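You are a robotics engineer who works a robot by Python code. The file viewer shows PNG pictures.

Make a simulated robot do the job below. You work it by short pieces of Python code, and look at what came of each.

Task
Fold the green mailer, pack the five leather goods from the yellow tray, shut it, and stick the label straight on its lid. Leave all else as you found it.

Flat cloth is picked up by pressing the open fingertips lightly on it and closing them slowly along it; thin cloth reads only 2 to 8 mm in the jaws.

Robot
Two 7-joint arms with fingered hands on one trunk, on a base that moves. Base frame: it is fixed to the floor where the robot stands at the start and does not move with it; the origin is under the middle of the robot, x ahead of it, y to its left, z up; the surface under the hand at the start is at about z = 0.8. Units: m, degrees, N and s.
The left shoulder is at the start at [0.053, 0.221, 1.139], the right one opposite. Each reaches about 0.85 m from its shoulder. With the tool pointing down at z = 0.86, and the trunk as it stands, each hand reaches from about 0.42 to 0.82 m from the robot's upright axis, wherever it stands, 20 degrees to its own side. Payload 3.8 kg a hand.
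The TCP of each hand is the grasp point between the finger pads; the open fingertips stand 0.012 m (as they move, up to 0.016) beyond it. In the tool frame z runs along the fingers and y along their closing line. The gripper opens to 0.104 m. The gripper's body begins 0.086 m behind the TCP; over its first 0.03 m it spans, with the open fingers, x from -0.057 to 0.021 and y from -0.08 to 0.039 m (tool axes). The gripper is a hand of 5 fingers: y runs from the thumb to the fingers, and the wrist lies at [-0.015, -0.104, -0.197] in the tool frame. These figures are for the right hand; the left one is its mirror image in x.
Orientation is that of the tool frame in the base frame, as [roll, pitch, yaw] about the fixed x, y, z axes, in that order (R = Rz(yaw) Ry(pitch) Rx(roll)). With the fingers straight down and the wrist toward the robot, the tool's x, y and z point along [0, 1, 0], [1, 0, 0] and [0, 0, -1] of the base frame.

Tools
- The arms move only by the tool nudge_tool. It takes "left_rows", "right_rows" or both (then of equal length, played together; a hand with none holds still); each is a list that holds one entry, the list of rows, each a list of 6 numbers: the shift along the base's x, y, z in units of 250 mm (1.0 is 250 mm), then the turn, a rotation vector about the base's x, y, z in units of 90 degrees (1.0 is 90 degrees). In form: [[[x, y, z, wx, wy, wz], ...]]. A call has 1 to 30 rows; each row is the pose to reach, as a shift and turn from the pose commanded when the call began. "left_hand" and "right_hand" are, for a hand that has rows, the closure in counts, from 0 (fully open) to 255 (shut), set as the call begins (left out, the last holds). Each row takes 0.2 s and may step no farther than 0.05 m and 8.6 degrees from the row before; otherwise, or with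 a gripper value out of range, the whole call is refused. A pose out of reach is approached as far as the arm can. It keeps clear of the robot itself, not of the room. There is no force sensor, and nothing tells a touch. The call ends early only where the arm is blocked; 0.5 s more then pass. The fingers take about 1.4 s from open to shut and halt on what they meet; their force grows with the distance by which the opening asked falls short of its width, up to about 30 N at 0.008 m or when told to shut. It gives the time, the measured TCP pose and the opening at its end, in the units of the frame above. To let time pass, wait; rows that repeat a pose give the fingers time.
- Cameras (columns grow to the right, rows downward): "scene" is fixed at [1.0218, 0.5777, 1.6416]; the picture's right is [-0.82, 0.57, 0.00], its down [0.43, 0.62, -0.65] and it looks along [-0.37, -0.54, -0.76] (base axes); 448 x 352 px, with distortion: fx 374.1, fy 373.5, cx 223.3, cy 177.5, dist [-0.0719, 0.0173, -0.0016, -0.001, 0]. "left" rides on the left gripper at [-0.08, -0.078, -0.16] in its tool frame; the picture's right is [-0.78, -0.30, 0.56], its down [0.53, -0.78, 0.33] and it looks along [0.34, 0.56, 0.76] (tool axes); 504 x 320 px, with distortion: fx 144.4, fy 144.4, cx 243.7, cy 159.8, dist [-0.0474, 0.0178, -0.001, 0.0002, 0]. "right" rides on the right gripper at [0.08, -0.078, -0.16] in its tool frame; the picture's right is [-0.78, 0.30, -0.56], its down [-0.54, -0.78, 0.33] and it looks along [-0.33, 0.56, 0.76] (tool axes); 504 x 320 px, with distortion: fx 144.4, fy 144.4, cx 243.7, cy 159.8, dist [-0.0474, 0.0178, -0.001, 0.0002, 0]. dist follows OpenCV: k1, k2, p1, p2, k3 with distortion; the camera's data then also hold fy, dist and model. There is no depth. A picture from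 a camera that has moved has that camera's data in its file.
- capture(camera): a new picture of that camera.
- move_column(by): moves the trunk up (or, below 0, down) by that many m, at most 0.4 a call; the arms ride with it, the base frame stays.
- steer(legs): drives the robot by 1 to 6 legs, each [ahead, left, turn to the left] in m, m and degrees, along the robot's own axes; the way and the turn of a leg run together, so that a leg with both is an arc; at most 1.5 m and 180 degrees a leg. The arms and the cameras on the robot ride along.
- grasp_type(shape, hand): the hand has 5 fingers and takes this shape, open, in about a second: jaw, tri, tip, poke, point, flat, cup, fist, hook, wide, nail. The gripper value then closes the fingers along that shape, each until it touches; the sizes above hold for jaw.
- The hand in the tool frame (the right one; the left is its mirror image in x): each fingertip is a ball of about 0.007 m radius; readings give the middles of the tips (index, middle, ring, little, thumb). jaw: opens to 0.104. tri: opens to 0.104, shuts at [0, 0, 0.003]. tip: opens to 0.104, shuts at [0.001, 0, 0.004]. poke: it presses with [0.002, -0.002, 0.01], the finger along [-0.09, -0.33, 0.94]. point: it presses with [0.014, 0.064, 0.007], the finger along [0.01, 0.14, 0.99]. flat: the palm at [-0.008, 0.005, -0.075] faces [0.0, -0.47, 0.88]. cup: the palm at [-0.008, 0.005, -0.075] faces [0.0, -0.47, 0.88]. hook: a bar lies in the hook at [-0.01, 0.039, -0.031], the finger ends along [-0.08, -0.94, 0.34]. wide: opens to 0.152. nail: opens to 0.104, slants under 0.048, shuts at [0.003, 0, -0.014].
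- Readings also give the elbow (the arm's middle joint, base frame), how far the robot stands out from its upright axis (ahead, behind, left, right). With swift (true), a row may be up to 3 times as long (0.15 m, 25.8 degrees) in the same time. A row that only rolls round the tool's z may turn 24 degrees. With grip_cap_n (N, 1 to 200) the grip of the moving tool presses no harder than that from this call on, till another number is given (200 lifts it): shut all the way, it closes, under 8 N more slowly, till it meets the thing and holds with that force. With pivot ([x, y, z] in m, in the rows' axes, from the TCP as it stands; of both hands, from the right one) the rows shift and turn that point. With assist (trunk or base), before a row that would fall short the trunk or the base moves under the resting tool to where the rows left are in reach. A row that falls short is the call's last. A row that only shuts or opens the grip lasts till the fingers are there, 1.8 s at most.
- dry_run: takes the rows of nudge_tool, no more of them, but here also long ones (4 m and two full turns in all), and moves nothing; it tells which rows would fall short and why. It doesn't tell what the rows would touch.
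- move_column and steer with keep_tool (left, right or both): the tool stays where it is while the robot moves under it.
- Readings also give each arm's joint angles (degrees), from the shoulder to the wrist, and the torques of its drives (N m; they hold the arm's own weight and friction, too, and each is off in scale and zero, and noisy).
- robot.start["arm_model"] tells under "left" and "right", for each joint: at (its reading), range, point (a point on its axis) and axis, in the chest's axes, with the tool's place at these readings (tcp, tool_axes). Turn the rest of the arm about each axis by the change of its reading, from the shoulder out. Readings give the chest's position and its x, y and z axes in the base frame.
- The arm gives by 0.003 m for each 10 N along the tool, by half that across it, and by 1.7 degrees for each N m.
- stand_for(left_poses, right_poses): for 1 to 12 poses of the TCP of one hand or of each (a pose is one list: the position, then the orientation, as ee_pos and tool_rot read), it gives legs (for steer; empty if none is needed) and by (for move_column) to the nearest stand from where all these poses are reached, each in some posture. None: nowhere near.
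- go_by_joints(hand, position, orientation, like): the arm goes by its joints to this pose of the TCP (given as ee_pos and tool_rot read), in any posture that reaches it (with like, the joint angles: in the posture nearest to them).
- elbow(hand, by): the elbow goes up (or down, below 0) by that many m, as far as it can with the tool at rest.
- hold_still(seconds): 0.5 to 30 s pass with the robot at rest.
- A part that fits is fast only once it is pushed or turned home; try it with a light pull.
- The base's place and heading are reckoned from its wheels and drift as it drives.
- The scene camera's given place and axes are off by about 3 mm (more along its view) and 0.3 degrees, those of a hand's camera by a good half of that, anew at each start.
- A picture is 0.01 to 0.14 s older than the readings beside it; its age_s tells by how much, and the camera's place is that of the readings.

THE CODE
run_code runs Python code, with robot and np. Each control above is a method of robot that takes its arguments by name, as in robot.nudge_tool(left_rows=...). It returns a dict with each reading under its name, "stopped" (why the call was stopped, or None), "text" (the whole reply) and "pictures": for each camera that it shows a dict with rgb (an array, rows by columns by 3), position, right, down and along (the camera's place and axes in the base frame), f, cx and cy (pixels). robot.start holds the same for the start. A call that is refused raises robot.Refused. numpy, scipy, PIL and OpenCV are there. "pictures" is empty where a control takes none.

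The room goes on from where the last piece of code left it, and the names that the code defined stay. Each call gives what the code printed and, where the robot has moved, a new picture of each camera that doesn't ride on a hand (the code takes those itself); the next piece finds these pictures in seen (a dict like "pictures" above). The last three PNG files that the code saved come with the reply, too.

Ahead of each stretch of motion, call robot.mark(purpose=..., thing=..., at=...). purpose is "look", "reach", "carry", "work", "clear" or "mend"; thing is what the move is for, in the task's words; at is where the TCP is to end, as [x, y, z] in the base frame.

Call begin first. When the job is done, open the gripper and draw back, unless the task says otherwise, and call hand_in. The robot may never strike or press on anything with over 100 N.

Request:
begin()

```text
The code runs in /workdir/runs/start0.
t: 0.0
left_ee_pos: [0.4196, 0.0985, 0.9316]
left_tool_rot: [-180.0, 0.0, 90.0]
left_finger_gap: 0.1037
left_shape: jaw
left_fingertips: [[-0.0058, 0.0583, 0.0036], [0.0111, 0.0592, 0.0046], [0.0284, 0.0595, 0.0002], [0.0433, 0.0575, -0.0196], [-0.0007, -0.0589, 0.0024]]
left_joint angles: [32.6, 19.8, -31.0, 137.0, 10.6, -115.2, 39.6]
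left_joint torques: [9.0, -0.44, 3.2, 4.39, -0.47, 0.73, 0.08]
left_elbow: [0.1894, 0.3045, 0.8937]
right_ee_pos: [0.4618, -0.3601, 0.9331]
right_tool_rot: [-180.0, 0.0, 89.9]
right_finger_gap: 0.1036
right_shape: jaw
right_fingertips: [[0.0061, 0.0578, 0.0026], [-0.0107, 0.0593, 0.0039], [-0.0283, 0.0585, 0.0], [-0.0428, 0.0569, -0.0195], [0.0, -0.0589, 0.0013]]
right_joint angles: [16.9, 109.0, -18.4, 124.8, -105.4, 41.2, -136.3]
right_joint torques: [6.87, 10.5, 6.4, -1.66, -0.33, -0.64, 0.0]
right_elbow: [0.0693, -0.5012, 1.2294]
trunk travel left (down, up): [-0.218, 0.238]
robot x, y, heading: [0.0002, 0.0017, 0.1]
stands out: [0.537, 0.316, 0.374, 0.575]
chest position: [0.0145, 0.0007, 1.1453]
chest axes: [[0.9888, 0.0, -0.1493], [0.0, 1.0, 0.0001], [0.1493, -0.0001, 0.9888]]
at 0 s; pictures: scene
```

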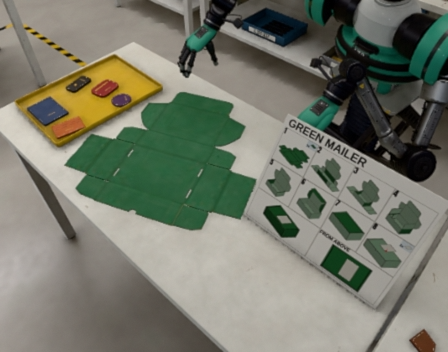

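```python
import numpy as np, cv2, json
from PIL import Image
print(robot.start.keys())
for k,v in robot.start.items():
    if k not in('pictures','text'): print(k, v)
print([m for m in dir(robot) if not m.startswith('_')])
P={}
for c in ['scene','left','right']:
    r=robot.capture(camera=c)
    P[c]=r['pictures'][c]
    print(c,{k:v for k,v in P[c].items() if k!='rgb'})
def save(p,name,s=3,box=None):
    a=p['rgb'] if isinstance(p,dict) else p
    if box: a=a[box[1]:box[3],box[0]:box[2]]
    Image.fromarray(cv2.resize(a,None,fx=s,fy=s,interpolation=cv2.INTER_CUBIC)).save(name)
save(P['scene'],'s.png',3);save(P['left'],'l.png',3);save(P['right'],'r.png',3)
```

```text
dict_keys(['stopped', 'text', 't', 'left_ee_pos', 'left_tool_rot', 'left_finger_gap', 'left_shape', 'left_fingertips', 'left_joint angles', 'left_joint torques', 'left_elbow', 'right_ee_pos', 'right_tool_rot', 'right_finger_gap', 'right_shape', 'right_fingertips', 'right_joint angles', 'right_joint torques', 'right_elbow', 'trunk travel left (down, up)', 'robot x, y, heading', 'stands out', 'chest position', 'chest axes', 'pictures', 'arm_model'])
stopped None
t 0.0
left_ee_pos [0.4196, 0.0985, 0.9316]
left_tool_rot [-180.0, 0.0, 90.0]
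left_finger_gap 0.1037
left_shape jaw
left_fingertips [[-0.0058, 0.0583, 0.0036], [0.0111, 0.0592, 0.0046], [0.0284, 0.0595, 0.0002], [0.0433, 0.0575, -0.0196], [-0.0007, -0.0589, 0.0024]]
left_joint angles [32.6, 19.8, -31.0, 137.0, 10.6, -115.2, 39.6]
left_joint torques [9.0, -0.44, 3.2, 4.39, -0.47, 0.73, 0.08]
left_elbow [0.1894, 0.3045, 0.8937]
right_ee_pos [0.4618, -0.3601, 0.9331]
right_tool_rot [-180.0, 0.0, 89.9]
right_finger_gap 0.1036
right_shape jaw
right_fingertips [[0.0061, 0.0578, 0.0026], [-0.0107, 0.0593, 0.0039], [-0.0283, 0.0585, 0.0], [-0.0428, 0.0569, -0.0195], [0.0, -0.0589, 0.0013]]
right_joint angles [16.9, 109.0, -18.4, 124.8, -105.4, 41.2, -136.3]
right_joint torques [6.87, 10.5, 6.4, -1.66, -0.33, -0.64, 0.0]
right_elbow [0.0693, -0.5012, 1.2294]
trunk travel left (down, up) [-0.218, 0.238]
robot x, y, heading [0.0002, 0.0017, 0.1]
stands out [0.537, 0.316, 0.374, 0.575]
chest position [0.0145, 0.0007, 1.1453]
chest axes [[0.9888, 0.0, -0.1493], [0.0, 1.0, 0.0001], [0.1493, -0.0001, 0.9888]]
arm_model {'left': {'at': [32.61, 19.76, -31.0, 137.04, 10.59, -115.17, 39.65], 'range': [[-66.0, 170.0], [-23.0, 147.0], [-147.0, 147.0], [2.0, 144.0], [-164.0, 164.0], [-115.0, 115.0], [-172.0, 172.0]], 'point': [[0.0397, 0.1522, 0.0002], [0.0397, 0.2212, 0.0002], [0.0842, 0.2508, -0.0692], [0.212, 0.3056, -0.2219], [0.2593, 0.2413, -0.1476], [0.3005, 0.1124, 0.0297], [0.3397, 0.1125, -0.0088]], 'axis': [[0.0, -1.0, 0.0001], [0.8423, 0.0, 0.5391], [-0.5073, -0.3381, 0.7927], [-0.2776, -0.8067, -0.5217], [-0.1846, 0.5777, -0.7951], [-0.4461, -0.7701, -0.456], [-0.7141, -0.0009, 0.7]], 'slides': [False, False, False, False, False, False, False], 'tcp': [0.4332, 0.0976, -0.1498], 'tool_axes': [[-0.0008, 1.0, 0.0005], [0.9888, 0.0007, 0.149], [0.149, 0.0006,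 -0.9888]]}, 'right': {'at': [16.9, 108.98, -18.44, 124.83, -105.44, 41.23, -136.29], 'range': [[-66.0, 170.0], [-23.0, 147.0], [-147.0, 147.0], [2.0, 144.0], [-164.0, 164.0], [-115.0, 115.0], [-172.0, 172.0]], 'point': [[0.0397, -0.152, 0.0002], [0.0397, -0.221, 0.0002], [0.0315, -0.3039, 0.0275], [0.0415, -0.5002, 0.0908], [0.1474, -0.4771, 0.0787], [0.3415, -0.3754, 0.0372], [0.3808, -0.3754, -0.0013]], 'axis': [[0.0, -1.0, 0.0001], [-0.9567, 0.0, -0.291], [-0.0946, -0.9456, 0.3112], [0.0416, 0.3086, 0.9503], [0.8705, 0.4557, -0.1861], [-0.4838, 0.7226, -0.4937], [0.7143, 0.0001, -0.6998]], 'slides': [False, False, False, False, False, False, False], 'tcp': [0.4743, -0.3604, -0.1423], 'tool_axes': [[-0.0003, 1.0, -0.0001], [0.9888, 0.0003, 0.1493], [0.1493, -0.0001, -0.9888]]}}
['Refused', 'start']
scene {'position': array([1.0218, 0.5777, 1.6416]), 'right': array([-0.8222,  0.5692,  0.    ]), 'down': array([ 0.4316,  0.6234, -0.652 ]), 'along': array([-0.3711, -0.5361, -0.7582]), 'f': 374.1, 'cx': 223.3, 'cy': 177.5, 'fy': 373.5, 'dist': array([-0.0719,  0.0173, -0.0016, -0.001 ,  0.    ]), 'model': 'radial', 'age_s': 0.075}
left {'position': array([0.3433, 0.0173, 1.0919]), 'right': array([-0.2968, -0.7764, -0.556 ]), 'down': array([-0.7771,  0.5347, -0.332 ]), 'along': array([ 0.5551,  0.3336, -0.7621]), 'f': 144.4, 'cx': 243.7, 'cy': 159.8, 'fy': 144.4, 'dist': array([-0.0474,  0.0178, -0.001 ,  0.0002,  0.    ]), 'model': 'radial', 'age_s': 0.096}
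right {'position': array([ 0.3845, -0.2803,  1.0928]), 'right': array([ 0.295 , -0.7764,  0.5571]), 'down': array([-0.7772, -0.534 , -0.3327]), 'along': array([ 0.5557, -0.3349, -0.761 ]), 'f': 144.4, 'cx': 243.7, 'cy': 159.8, 'fy': 144.4, 'dist': array([-0.0474,  0.0178, -0.001 ,  0.0002,  0.    ]), 'model': 'radial', 'age_s': 0.089}
at 0 s; pictures: s.png, l.png, r.png
```

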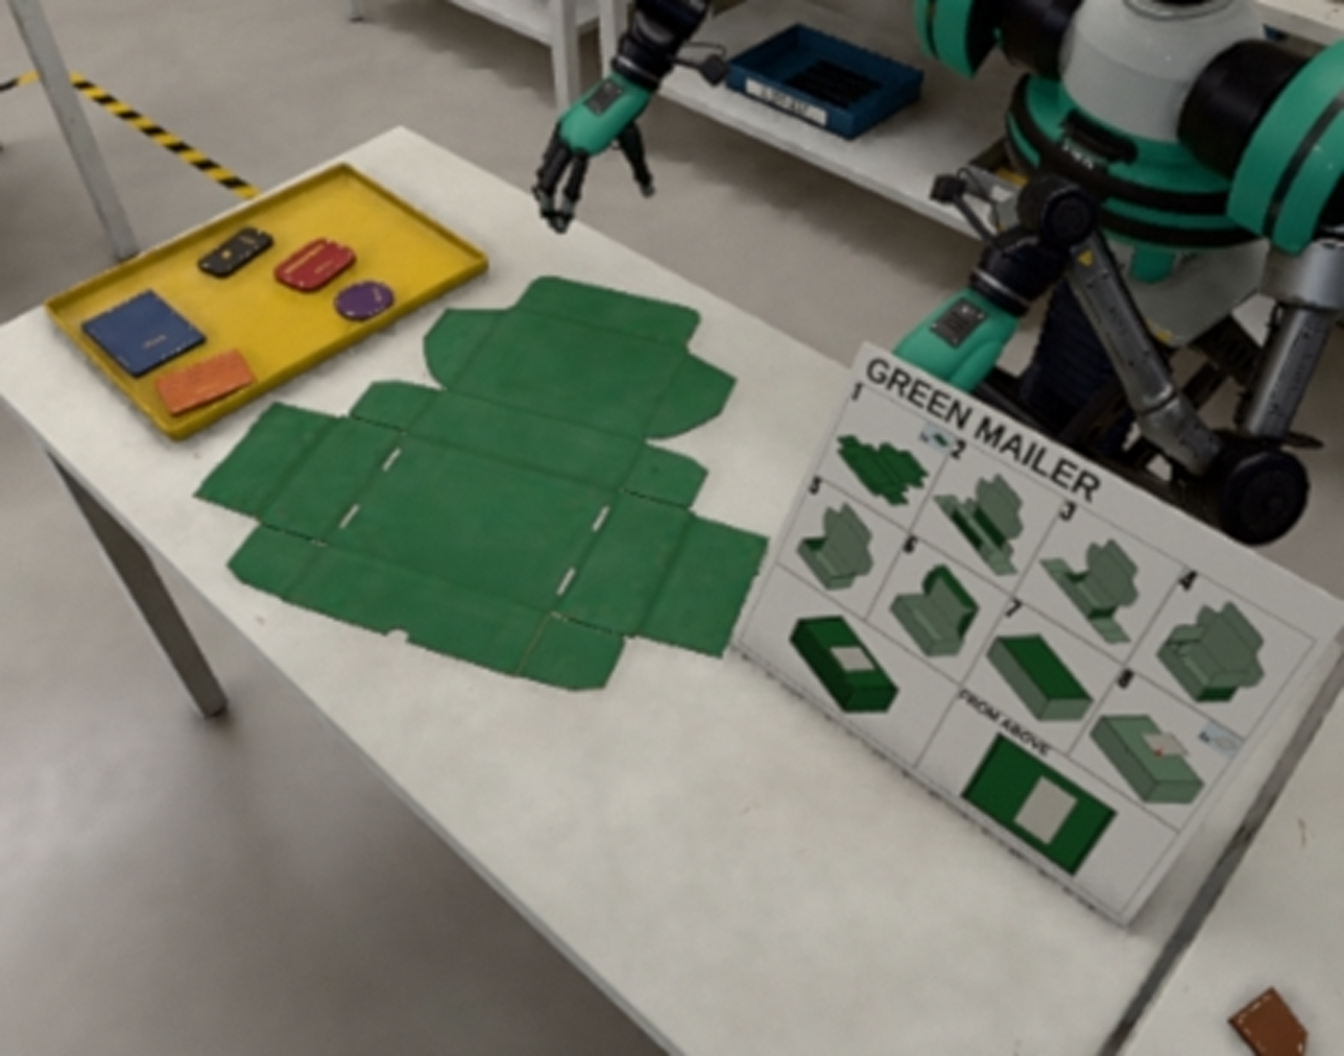

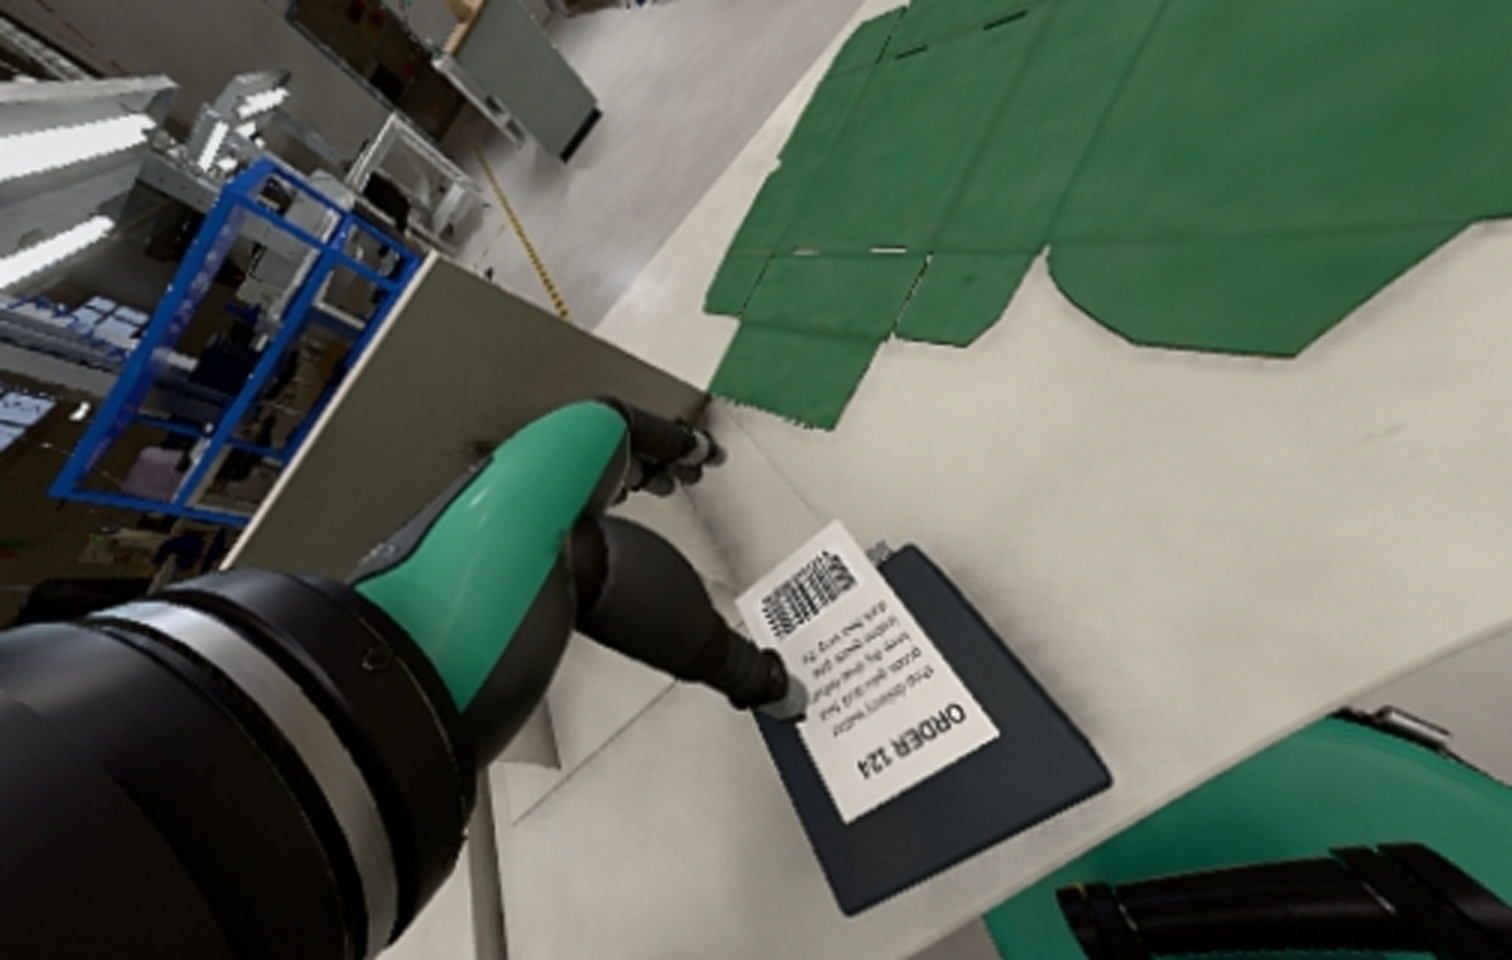

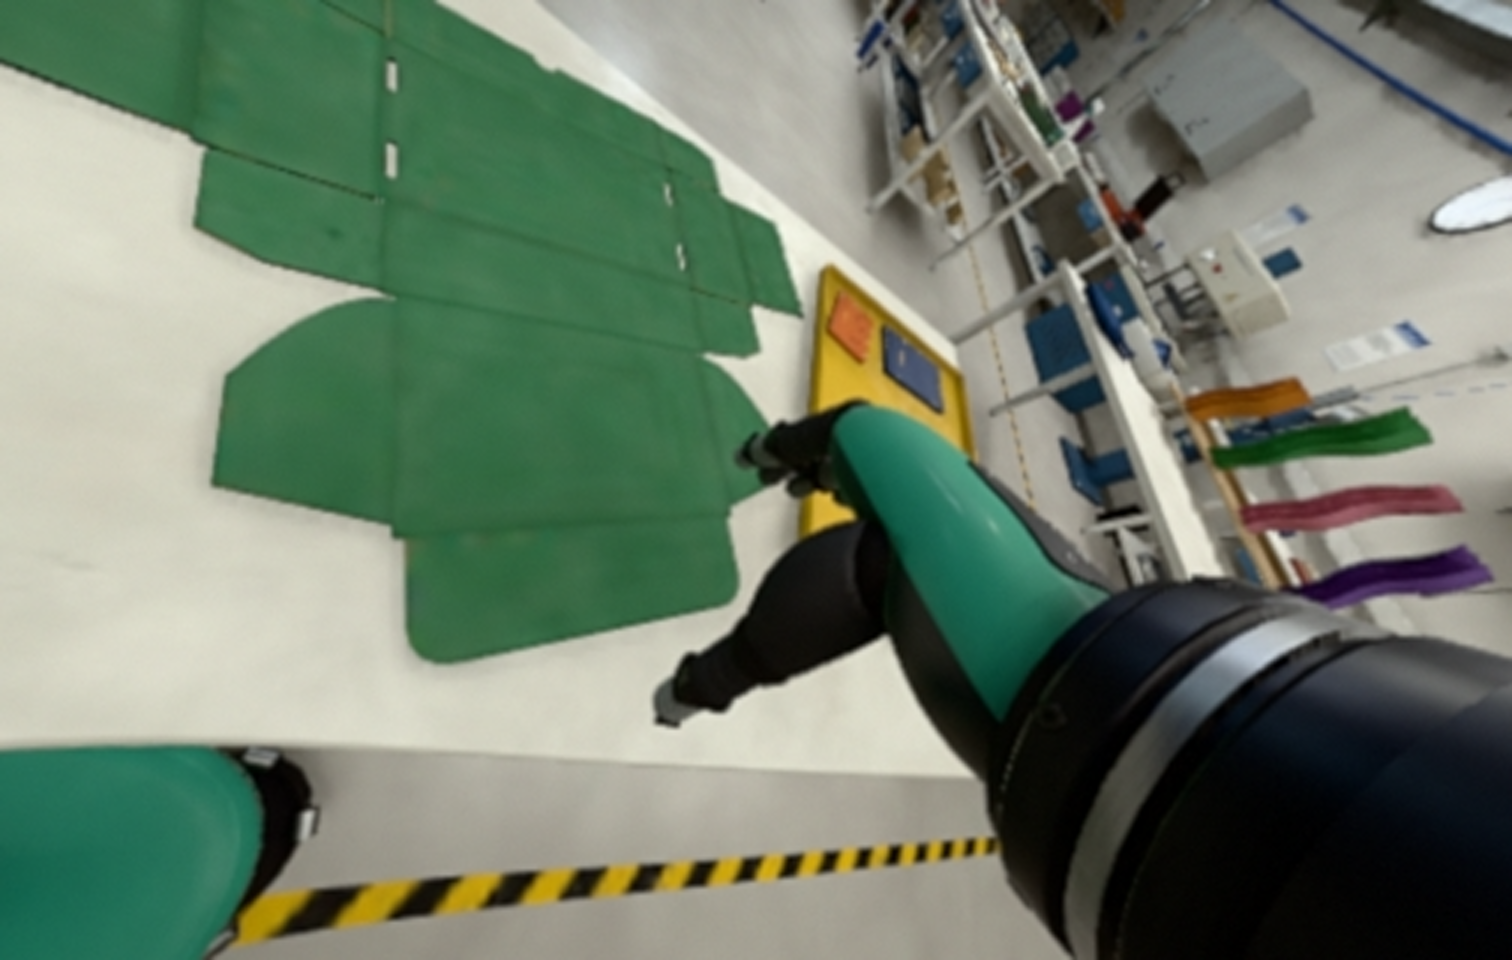

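```python
def cap(c,n=4):
    ps=[robot.capture(camera=c)['pictures'][c] for i in range(n)]
    p=dict(ps[-1]); p['rgb']=np.mean([q['rgb'].astype(float) for q in ps],0).round().astype(np.uint8); return p
def K(p): return np.array([[p['f'],0,p['cx']],[0,p['fy'],p['cy']],[0,0,1.]])
def Rc(p): return np.array([p['right'],p['down'],p['along']])
def proj(p,X):
    X=np.asarray(X,float); sh=X.shape[:-1]
    c=(X.reshape(-1,3)-p['position'])@Rc(p).T
    z=c[:,2].copy(); bad=z<0.01; z[bad]=0.01
    x=c[:,0]/z;y=c[:,1]/z;r2=x*x+y*y;k1,k2,p1,p2,k3=p['dist']
    d=1+k1*r2+k2*r2*r2+k3*r2**3
    u=(x*d+2*p1*x*y+p2*(r2+2*x*x))*p['f']+p['cx'];v=(y*d+p1*(r2+2*y*y)+2*p2*x*y)*p['fy']+p['cy']
    u[bad]=-1e4;v[bad]=-1e4
    return np.stack([u,v],-1).reshape(sh+(2,))
def ray(p,u,v):
    n=cv2.undistortPointsIter(np.array([[[u,v]]],float),K(p),np.array(p['dist']),None,None,(cv2.TERM_CRITERIA_COUNT|cv2.TERM_CRITERIA_EPS,100,1e-9))[0,0]
    d=Rc(p).T@np.array([n[0],n[1],1]); return d/np.linalg.norm(d)
def onz(p,u,v,z):
    d=ray(p,u,v); return p['position']+d*(z-p['position'][2])/d[2]
def tri(obs):
    A=np.zeros((3,3));b=np.zeros(3)
    for p,u,v in obs:
        d=ray(p,u,v);M=np.eye(3)-np.outer(d,d);A+=M;b+=M@p['position']
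    X=np.linalg.solve(A,b)
    return X,[round(float(np.linalg.norm(np.cross(X-p['position'],ray(p,u,v)))),4) for p,u,v in obs]
def ortho(p,z,x0,x1,y0,y1,res=0.001,grid=0.05):
    xs=np.arange(x1,x0,-res);ys=np.arange(y1,y0,-res)
    X=np.stack(np.broadcast_arrays(xs[:,None],ys[None,:],z),-1)
    uv=proj(p,X).astype(np.float32)
    im=cv2.remap(p['rgb'],uv[...,0],uv[...,1],cv2.INTER_CUBIC).copy()
    if grid:
        for gx in np.arange(np.ceil(x0/grid)*grid,x1,grid):
            r=int(round((x1-gx)/res)); cv2.putText(im,'%.2f'%gx,(0,r+4),0,0.4,(255,0,0),1)
            for gy in np.arange(np.ceil(y0/grid)*grid,y1,grid):
                c=int(round((y1-gy)/res)); cv2.drawMarker(im,(c,r),(255,0,0),0,5,1)
        for gy in np.arange(np.ceil(y0/grid)*grid,y1,grid):
            c=int(round((y1-gy)/res)); cv2.putText(im,'%.2f'%gy,(c-18,10),0,0.4,(255,0,0),1)
    return im
def sv(im,n): Image.fromarray(im).save(n)
P0={c:cap(c,8) for c in ['scene','left','right']}
sv(ortho(P0['scene'],0.8,0.25,1.0,-0.85,0.5,0.001),'o_s.png')
src=np.float32([[864,342],[1420,650],[1124,925],[730,648]])/3-1/3
H=cv2.getPerspectiveTransform(src,np.float32([[0,0],[1400,0],[1400,1100],[0,1100]]))
sv(cv2.warpPerspective(P0['scene']['rgb'],H,(1400,1100),flags=cv2.INTER_LANCZOS4),'board.png')
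save(P0['scene'],'b2.png',7,(240,110,448,315))
```

```text
at 0 s; pictures: o_s.png, board.png, b2.png
```

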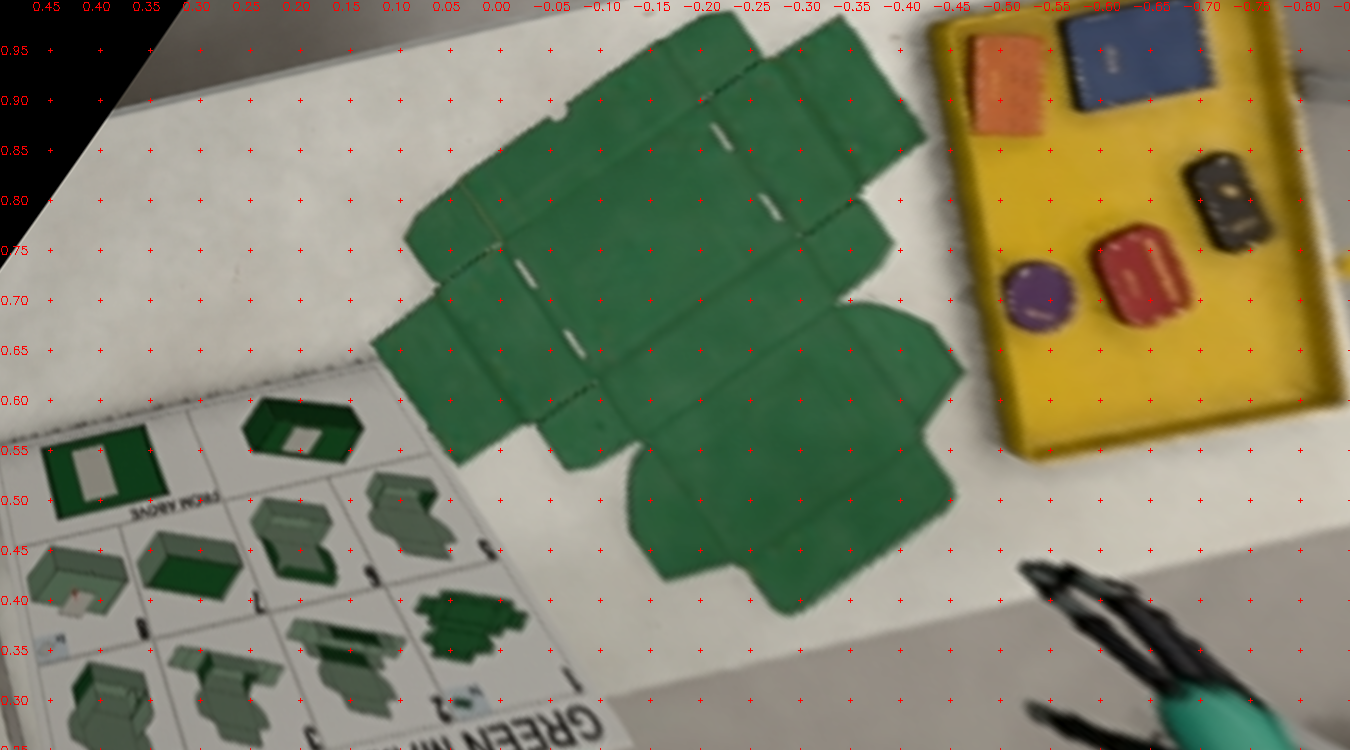

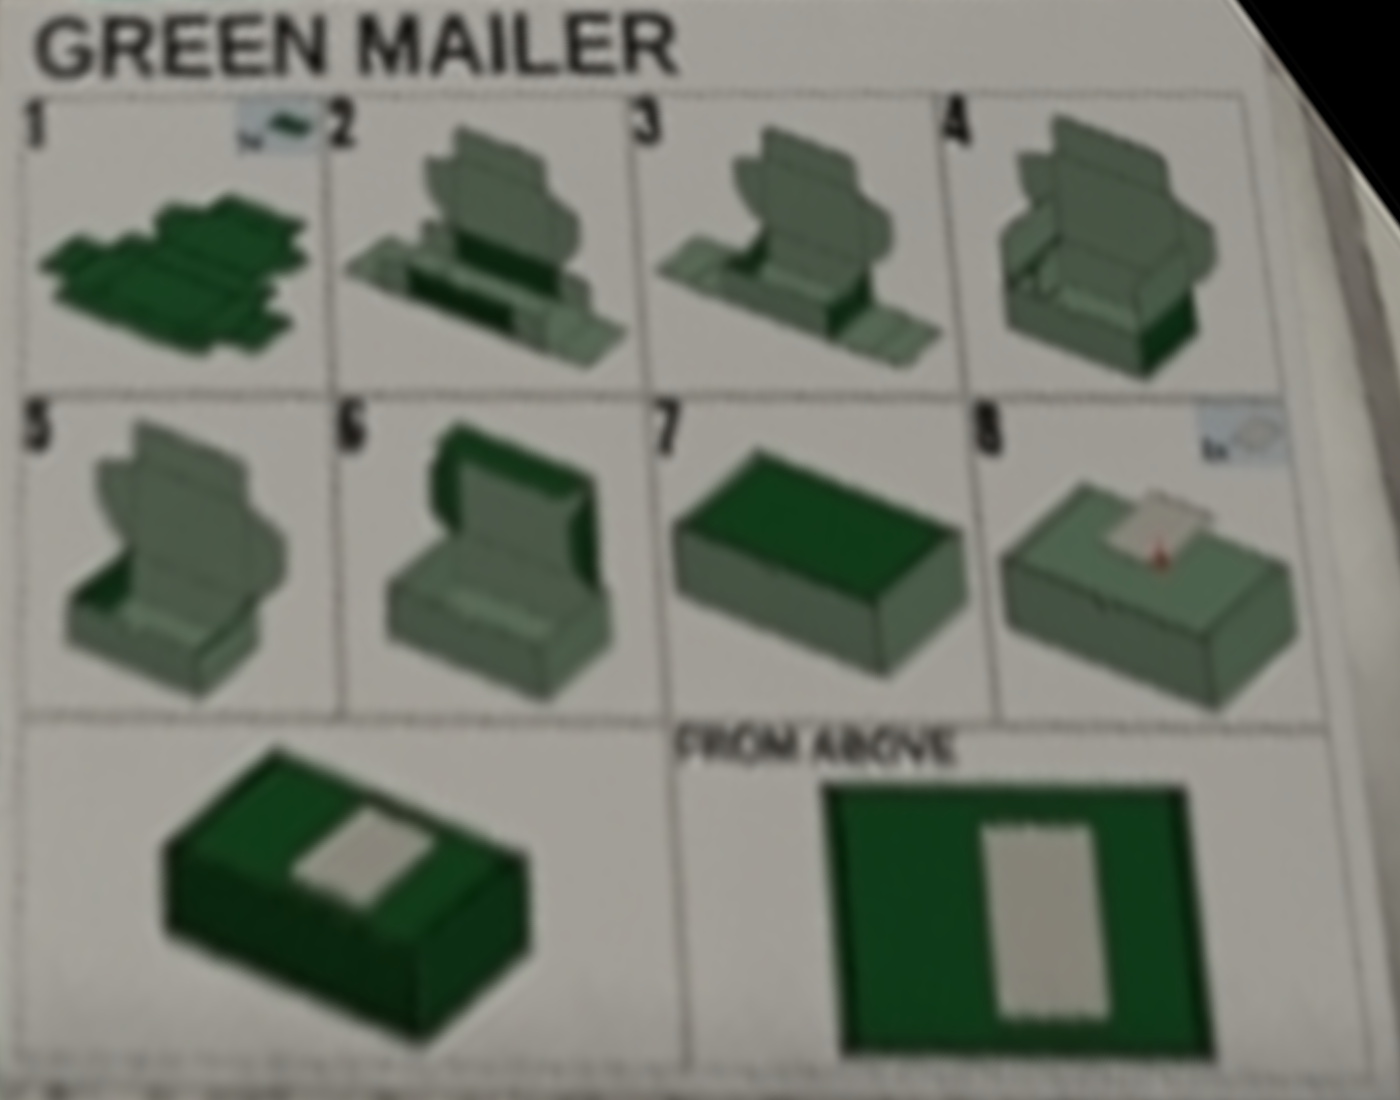

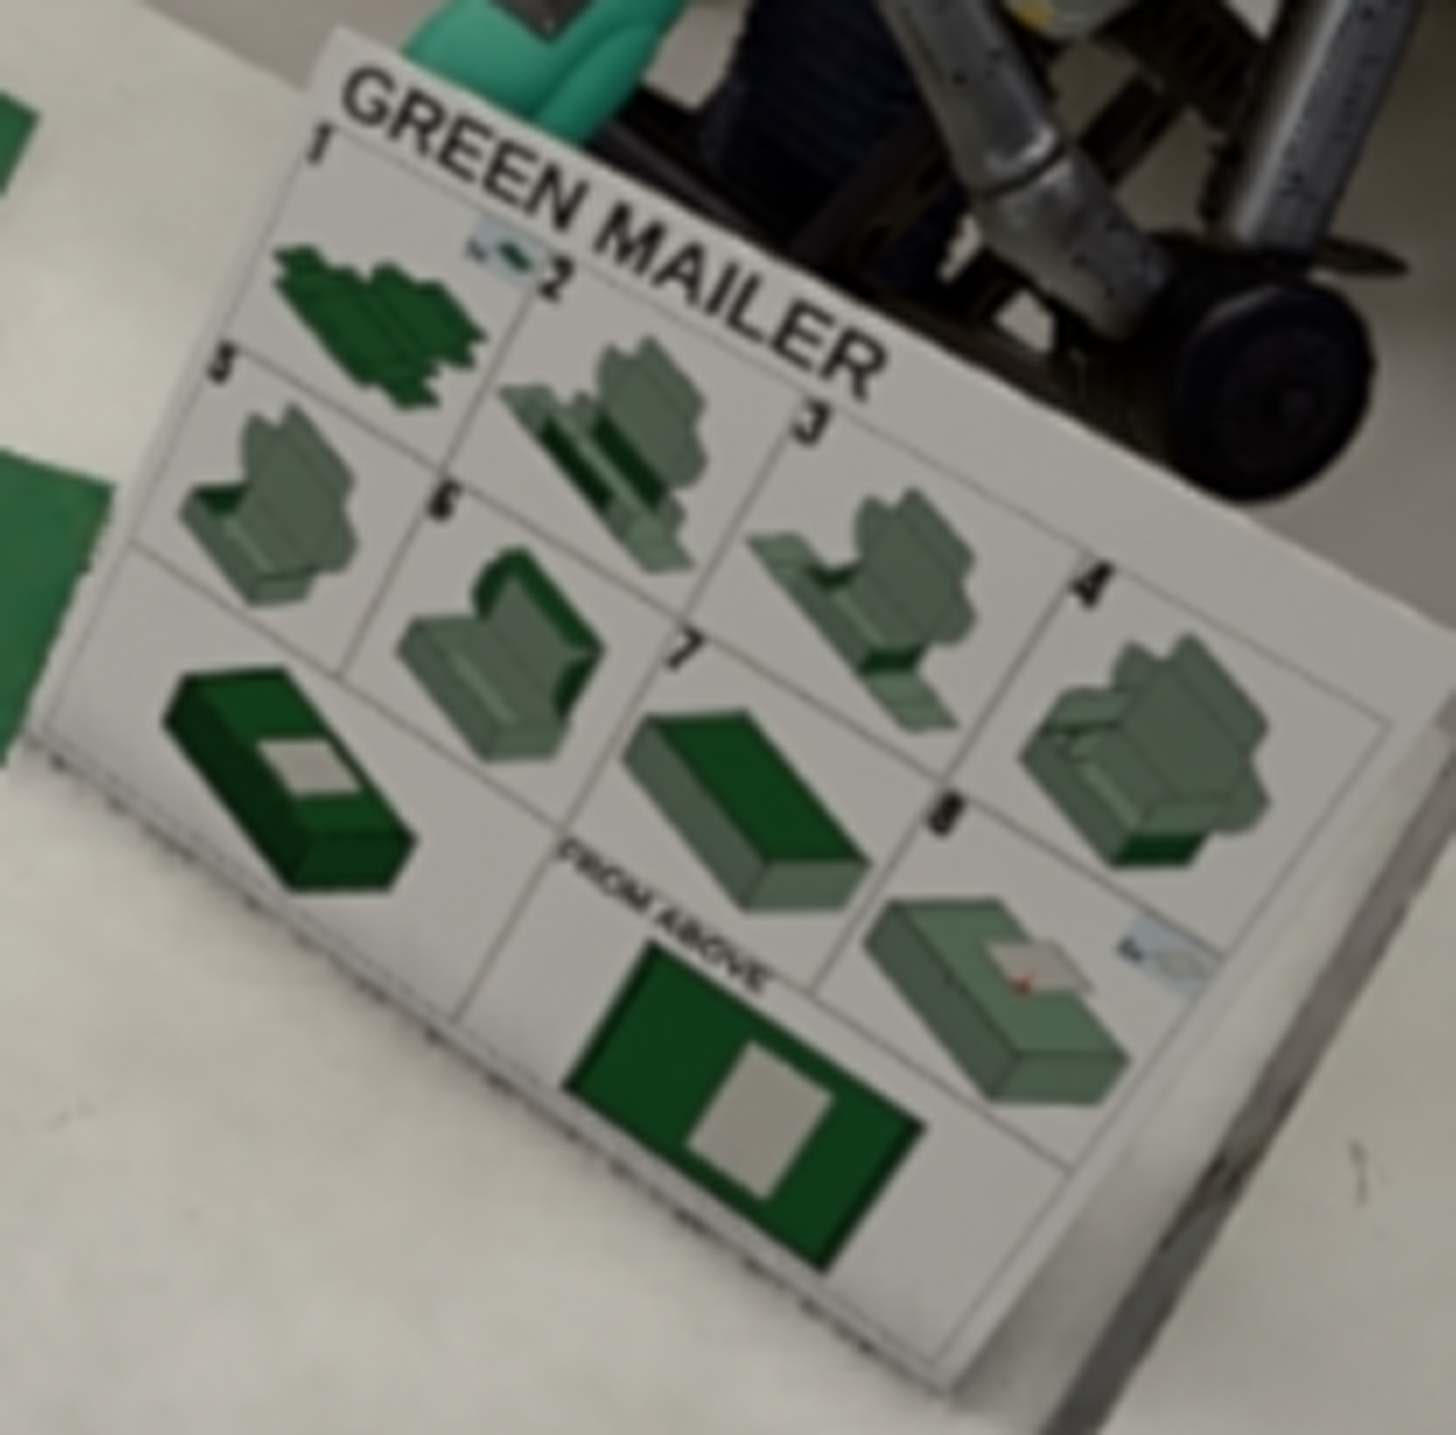

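```python
S,L,Rr=P0['scene'],P0['left'],P0['right']
def q(u,v,s=3): return ((u+0.5)/s-0.5,(v+0.5)/s-0.5)
pts={'slotL1':[(S,*q(566,582)),(L,*q(804,252)),(Rr,*q(392,75))],
'slotL2':[(S,*q(601,518)),(L,*q(888,249)),(Rr,*q(391,160))],
'slotR1':[(S,*q(350,516)),(L,*q(911,52)),(Rr,*q(668,193))],
'slotR2':[(S,*q(392,459)),(L,*q(1006,20)),(Rr,*q(680,258))],
'wingL':[(S,*q(737,380)),(L,*q(1296,357)),(Rr,*q(213,484))],
'notch':[(S,*q(398,632)),(L,*q(779,163)),(Rr,*q(547,70))],
}
for k,o in pts.items(): print(k,tri(o))
sv(ortho(Rr,0.8,0.25,1.0,-0.6,0.3,0.00075),'o_r.png')
sv(ortho(L,0.8,0.2,1.0,-0.5,0.45,0.00075),'o_l.png')
```

```text
slotL1 (array([ 0.72937573, -0.01867299,  0.80585809]), [0.001, 0.0018, 0.0016])
slotL2 (array([ 0.65790539, -0.06979582,  0.80558806]), [0.0002, 0.0013, 0.0014])
slotR1 (array([ 0.86407214, -0.21402513,  0.80741066]), [0.0005, 0.0021, 0.0017])
slotR2 (array([ 0.79367997, -0.26425815,  0.80541074]), [0.0002, 0.0028, 0.0028])
wingL (array([ 0.42164533, -0.15784155,  0.80454914]), [0.001, 0.0001, 0.0011])
notch (array([ 0.88630248, -0.05725119,  0.8060923 ]), [0.0002, 0.0022, 0.0022])
at 0 s; pictures: o_r.png, o_l.png
```

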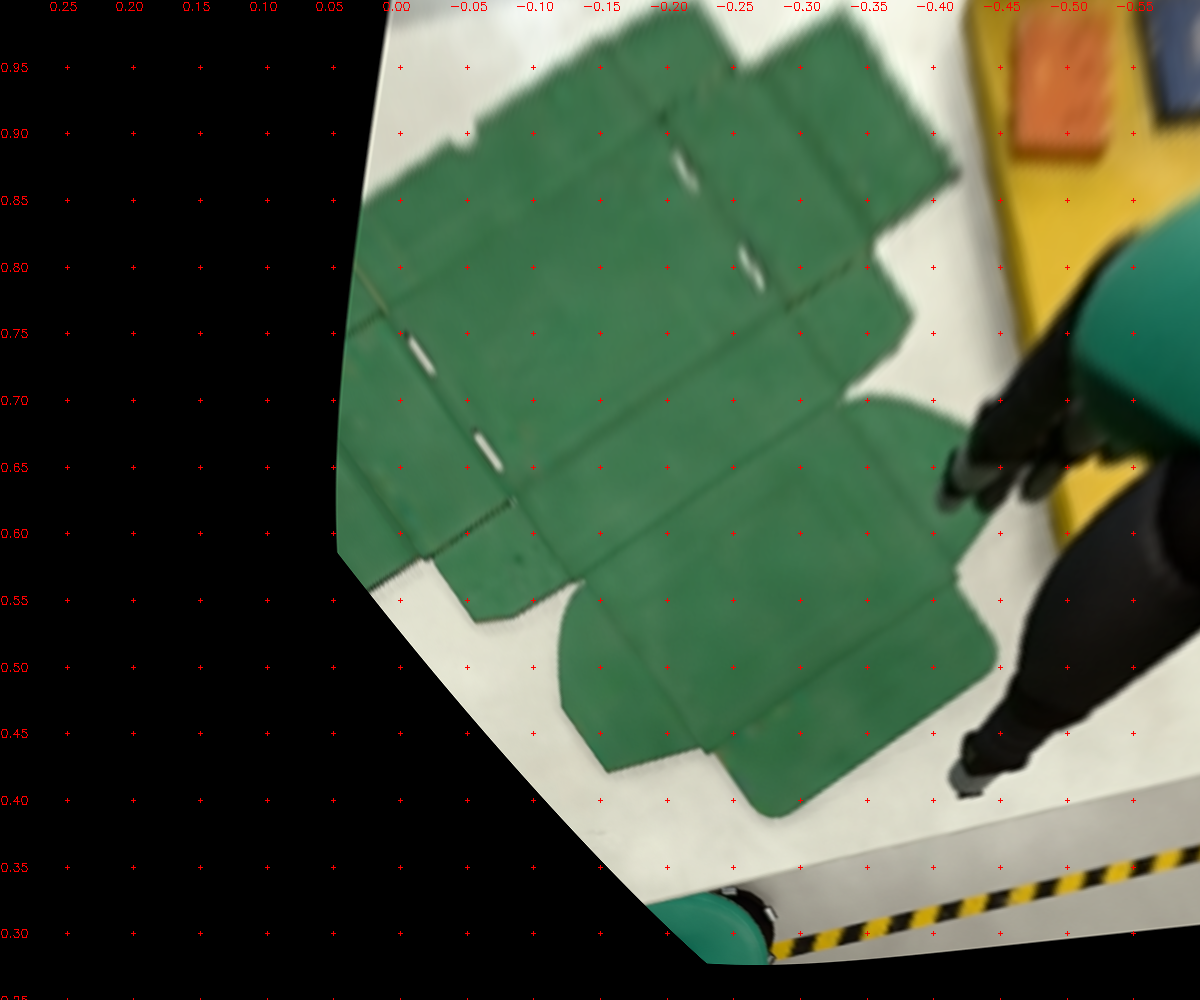

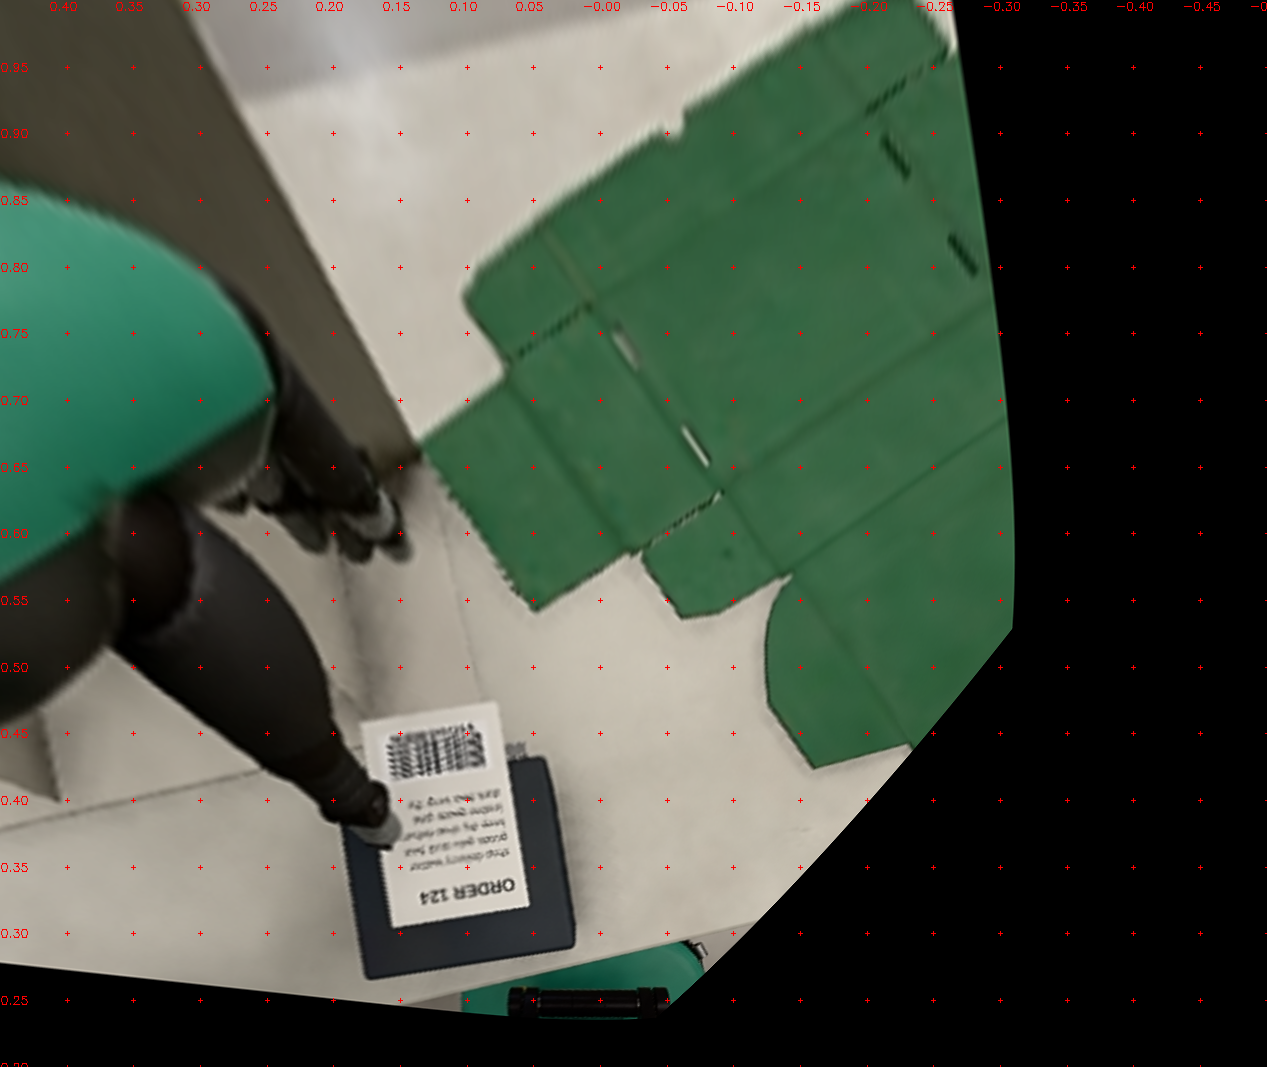

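```python
def Rz(a): a=np.radians(a); return np.array([[np.cos(a),-np.sin(a),0],[np.sin(a),np.cos(a),0],[0,0,1]])
def orthoF(p,c,yaw,z,u0,u1,v0,v1,res=0.0005,grid=0.02):
    us=np.arange(u1,u0,-res);vs=np.arange(v1,v0,-res)
    X=np.stack(np.broadcast_arrays(us[:,None],vs[None,:],0.),-1)@Rz(yaw).T+np.array([c[0],c[1],z])
    uv=proj(p,X).astype(np.float32)
    im=cv2.remap(p['rgb'],uv[...,0],uv[...,1],cv2.INTER_CUBIC).copy()
    if grid:
        for gx in np.arange(np.ceil(u0/grid)*grid,u1,grid):
            r=int(round((u1-gx)/res)); cv2.putText(im,'%d'%round(gx*1000),(0,r+4),0,0.4,(255,0,0),1)
            for gy in np.arange(np.ceil(v0/grid)*grid,v1,grid):
                cc=int(round((v1-gy)/res)); cv2.drawMarker(im,(cc,r),(255,0,0),0,3,1)
        for gy in np.arange(np.ceil(v0/grid)*grid,v1,grid):
            cc=int(round((v1-gy)/res)); cv2.putText(im,'%d'%round(gy*1000),(cc-14,10),0,0.35,(255,0,0),1)
    return im
def enh(p,g=2.5):
    q=dict(p); a=p['rgb'].astype(np.float32); b=cv2.GaussianBlur(a,(0,0),3); q['rgb']=np.clip(a*1.3+g*(a-b),0,255).astype(np.uint8); return q
C0=(0.7613,-0.1417);Y0=35.5
for n,p in P0.items(): sv(orthoF(enh(p,1.5),C0,Y0,0.8055,-0.42,0.2,-0.32,0.32),'f_%s.png'%n)
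```

```text
at 0 s; pictures: f_scene.png, f_left.png, f_right.png
```

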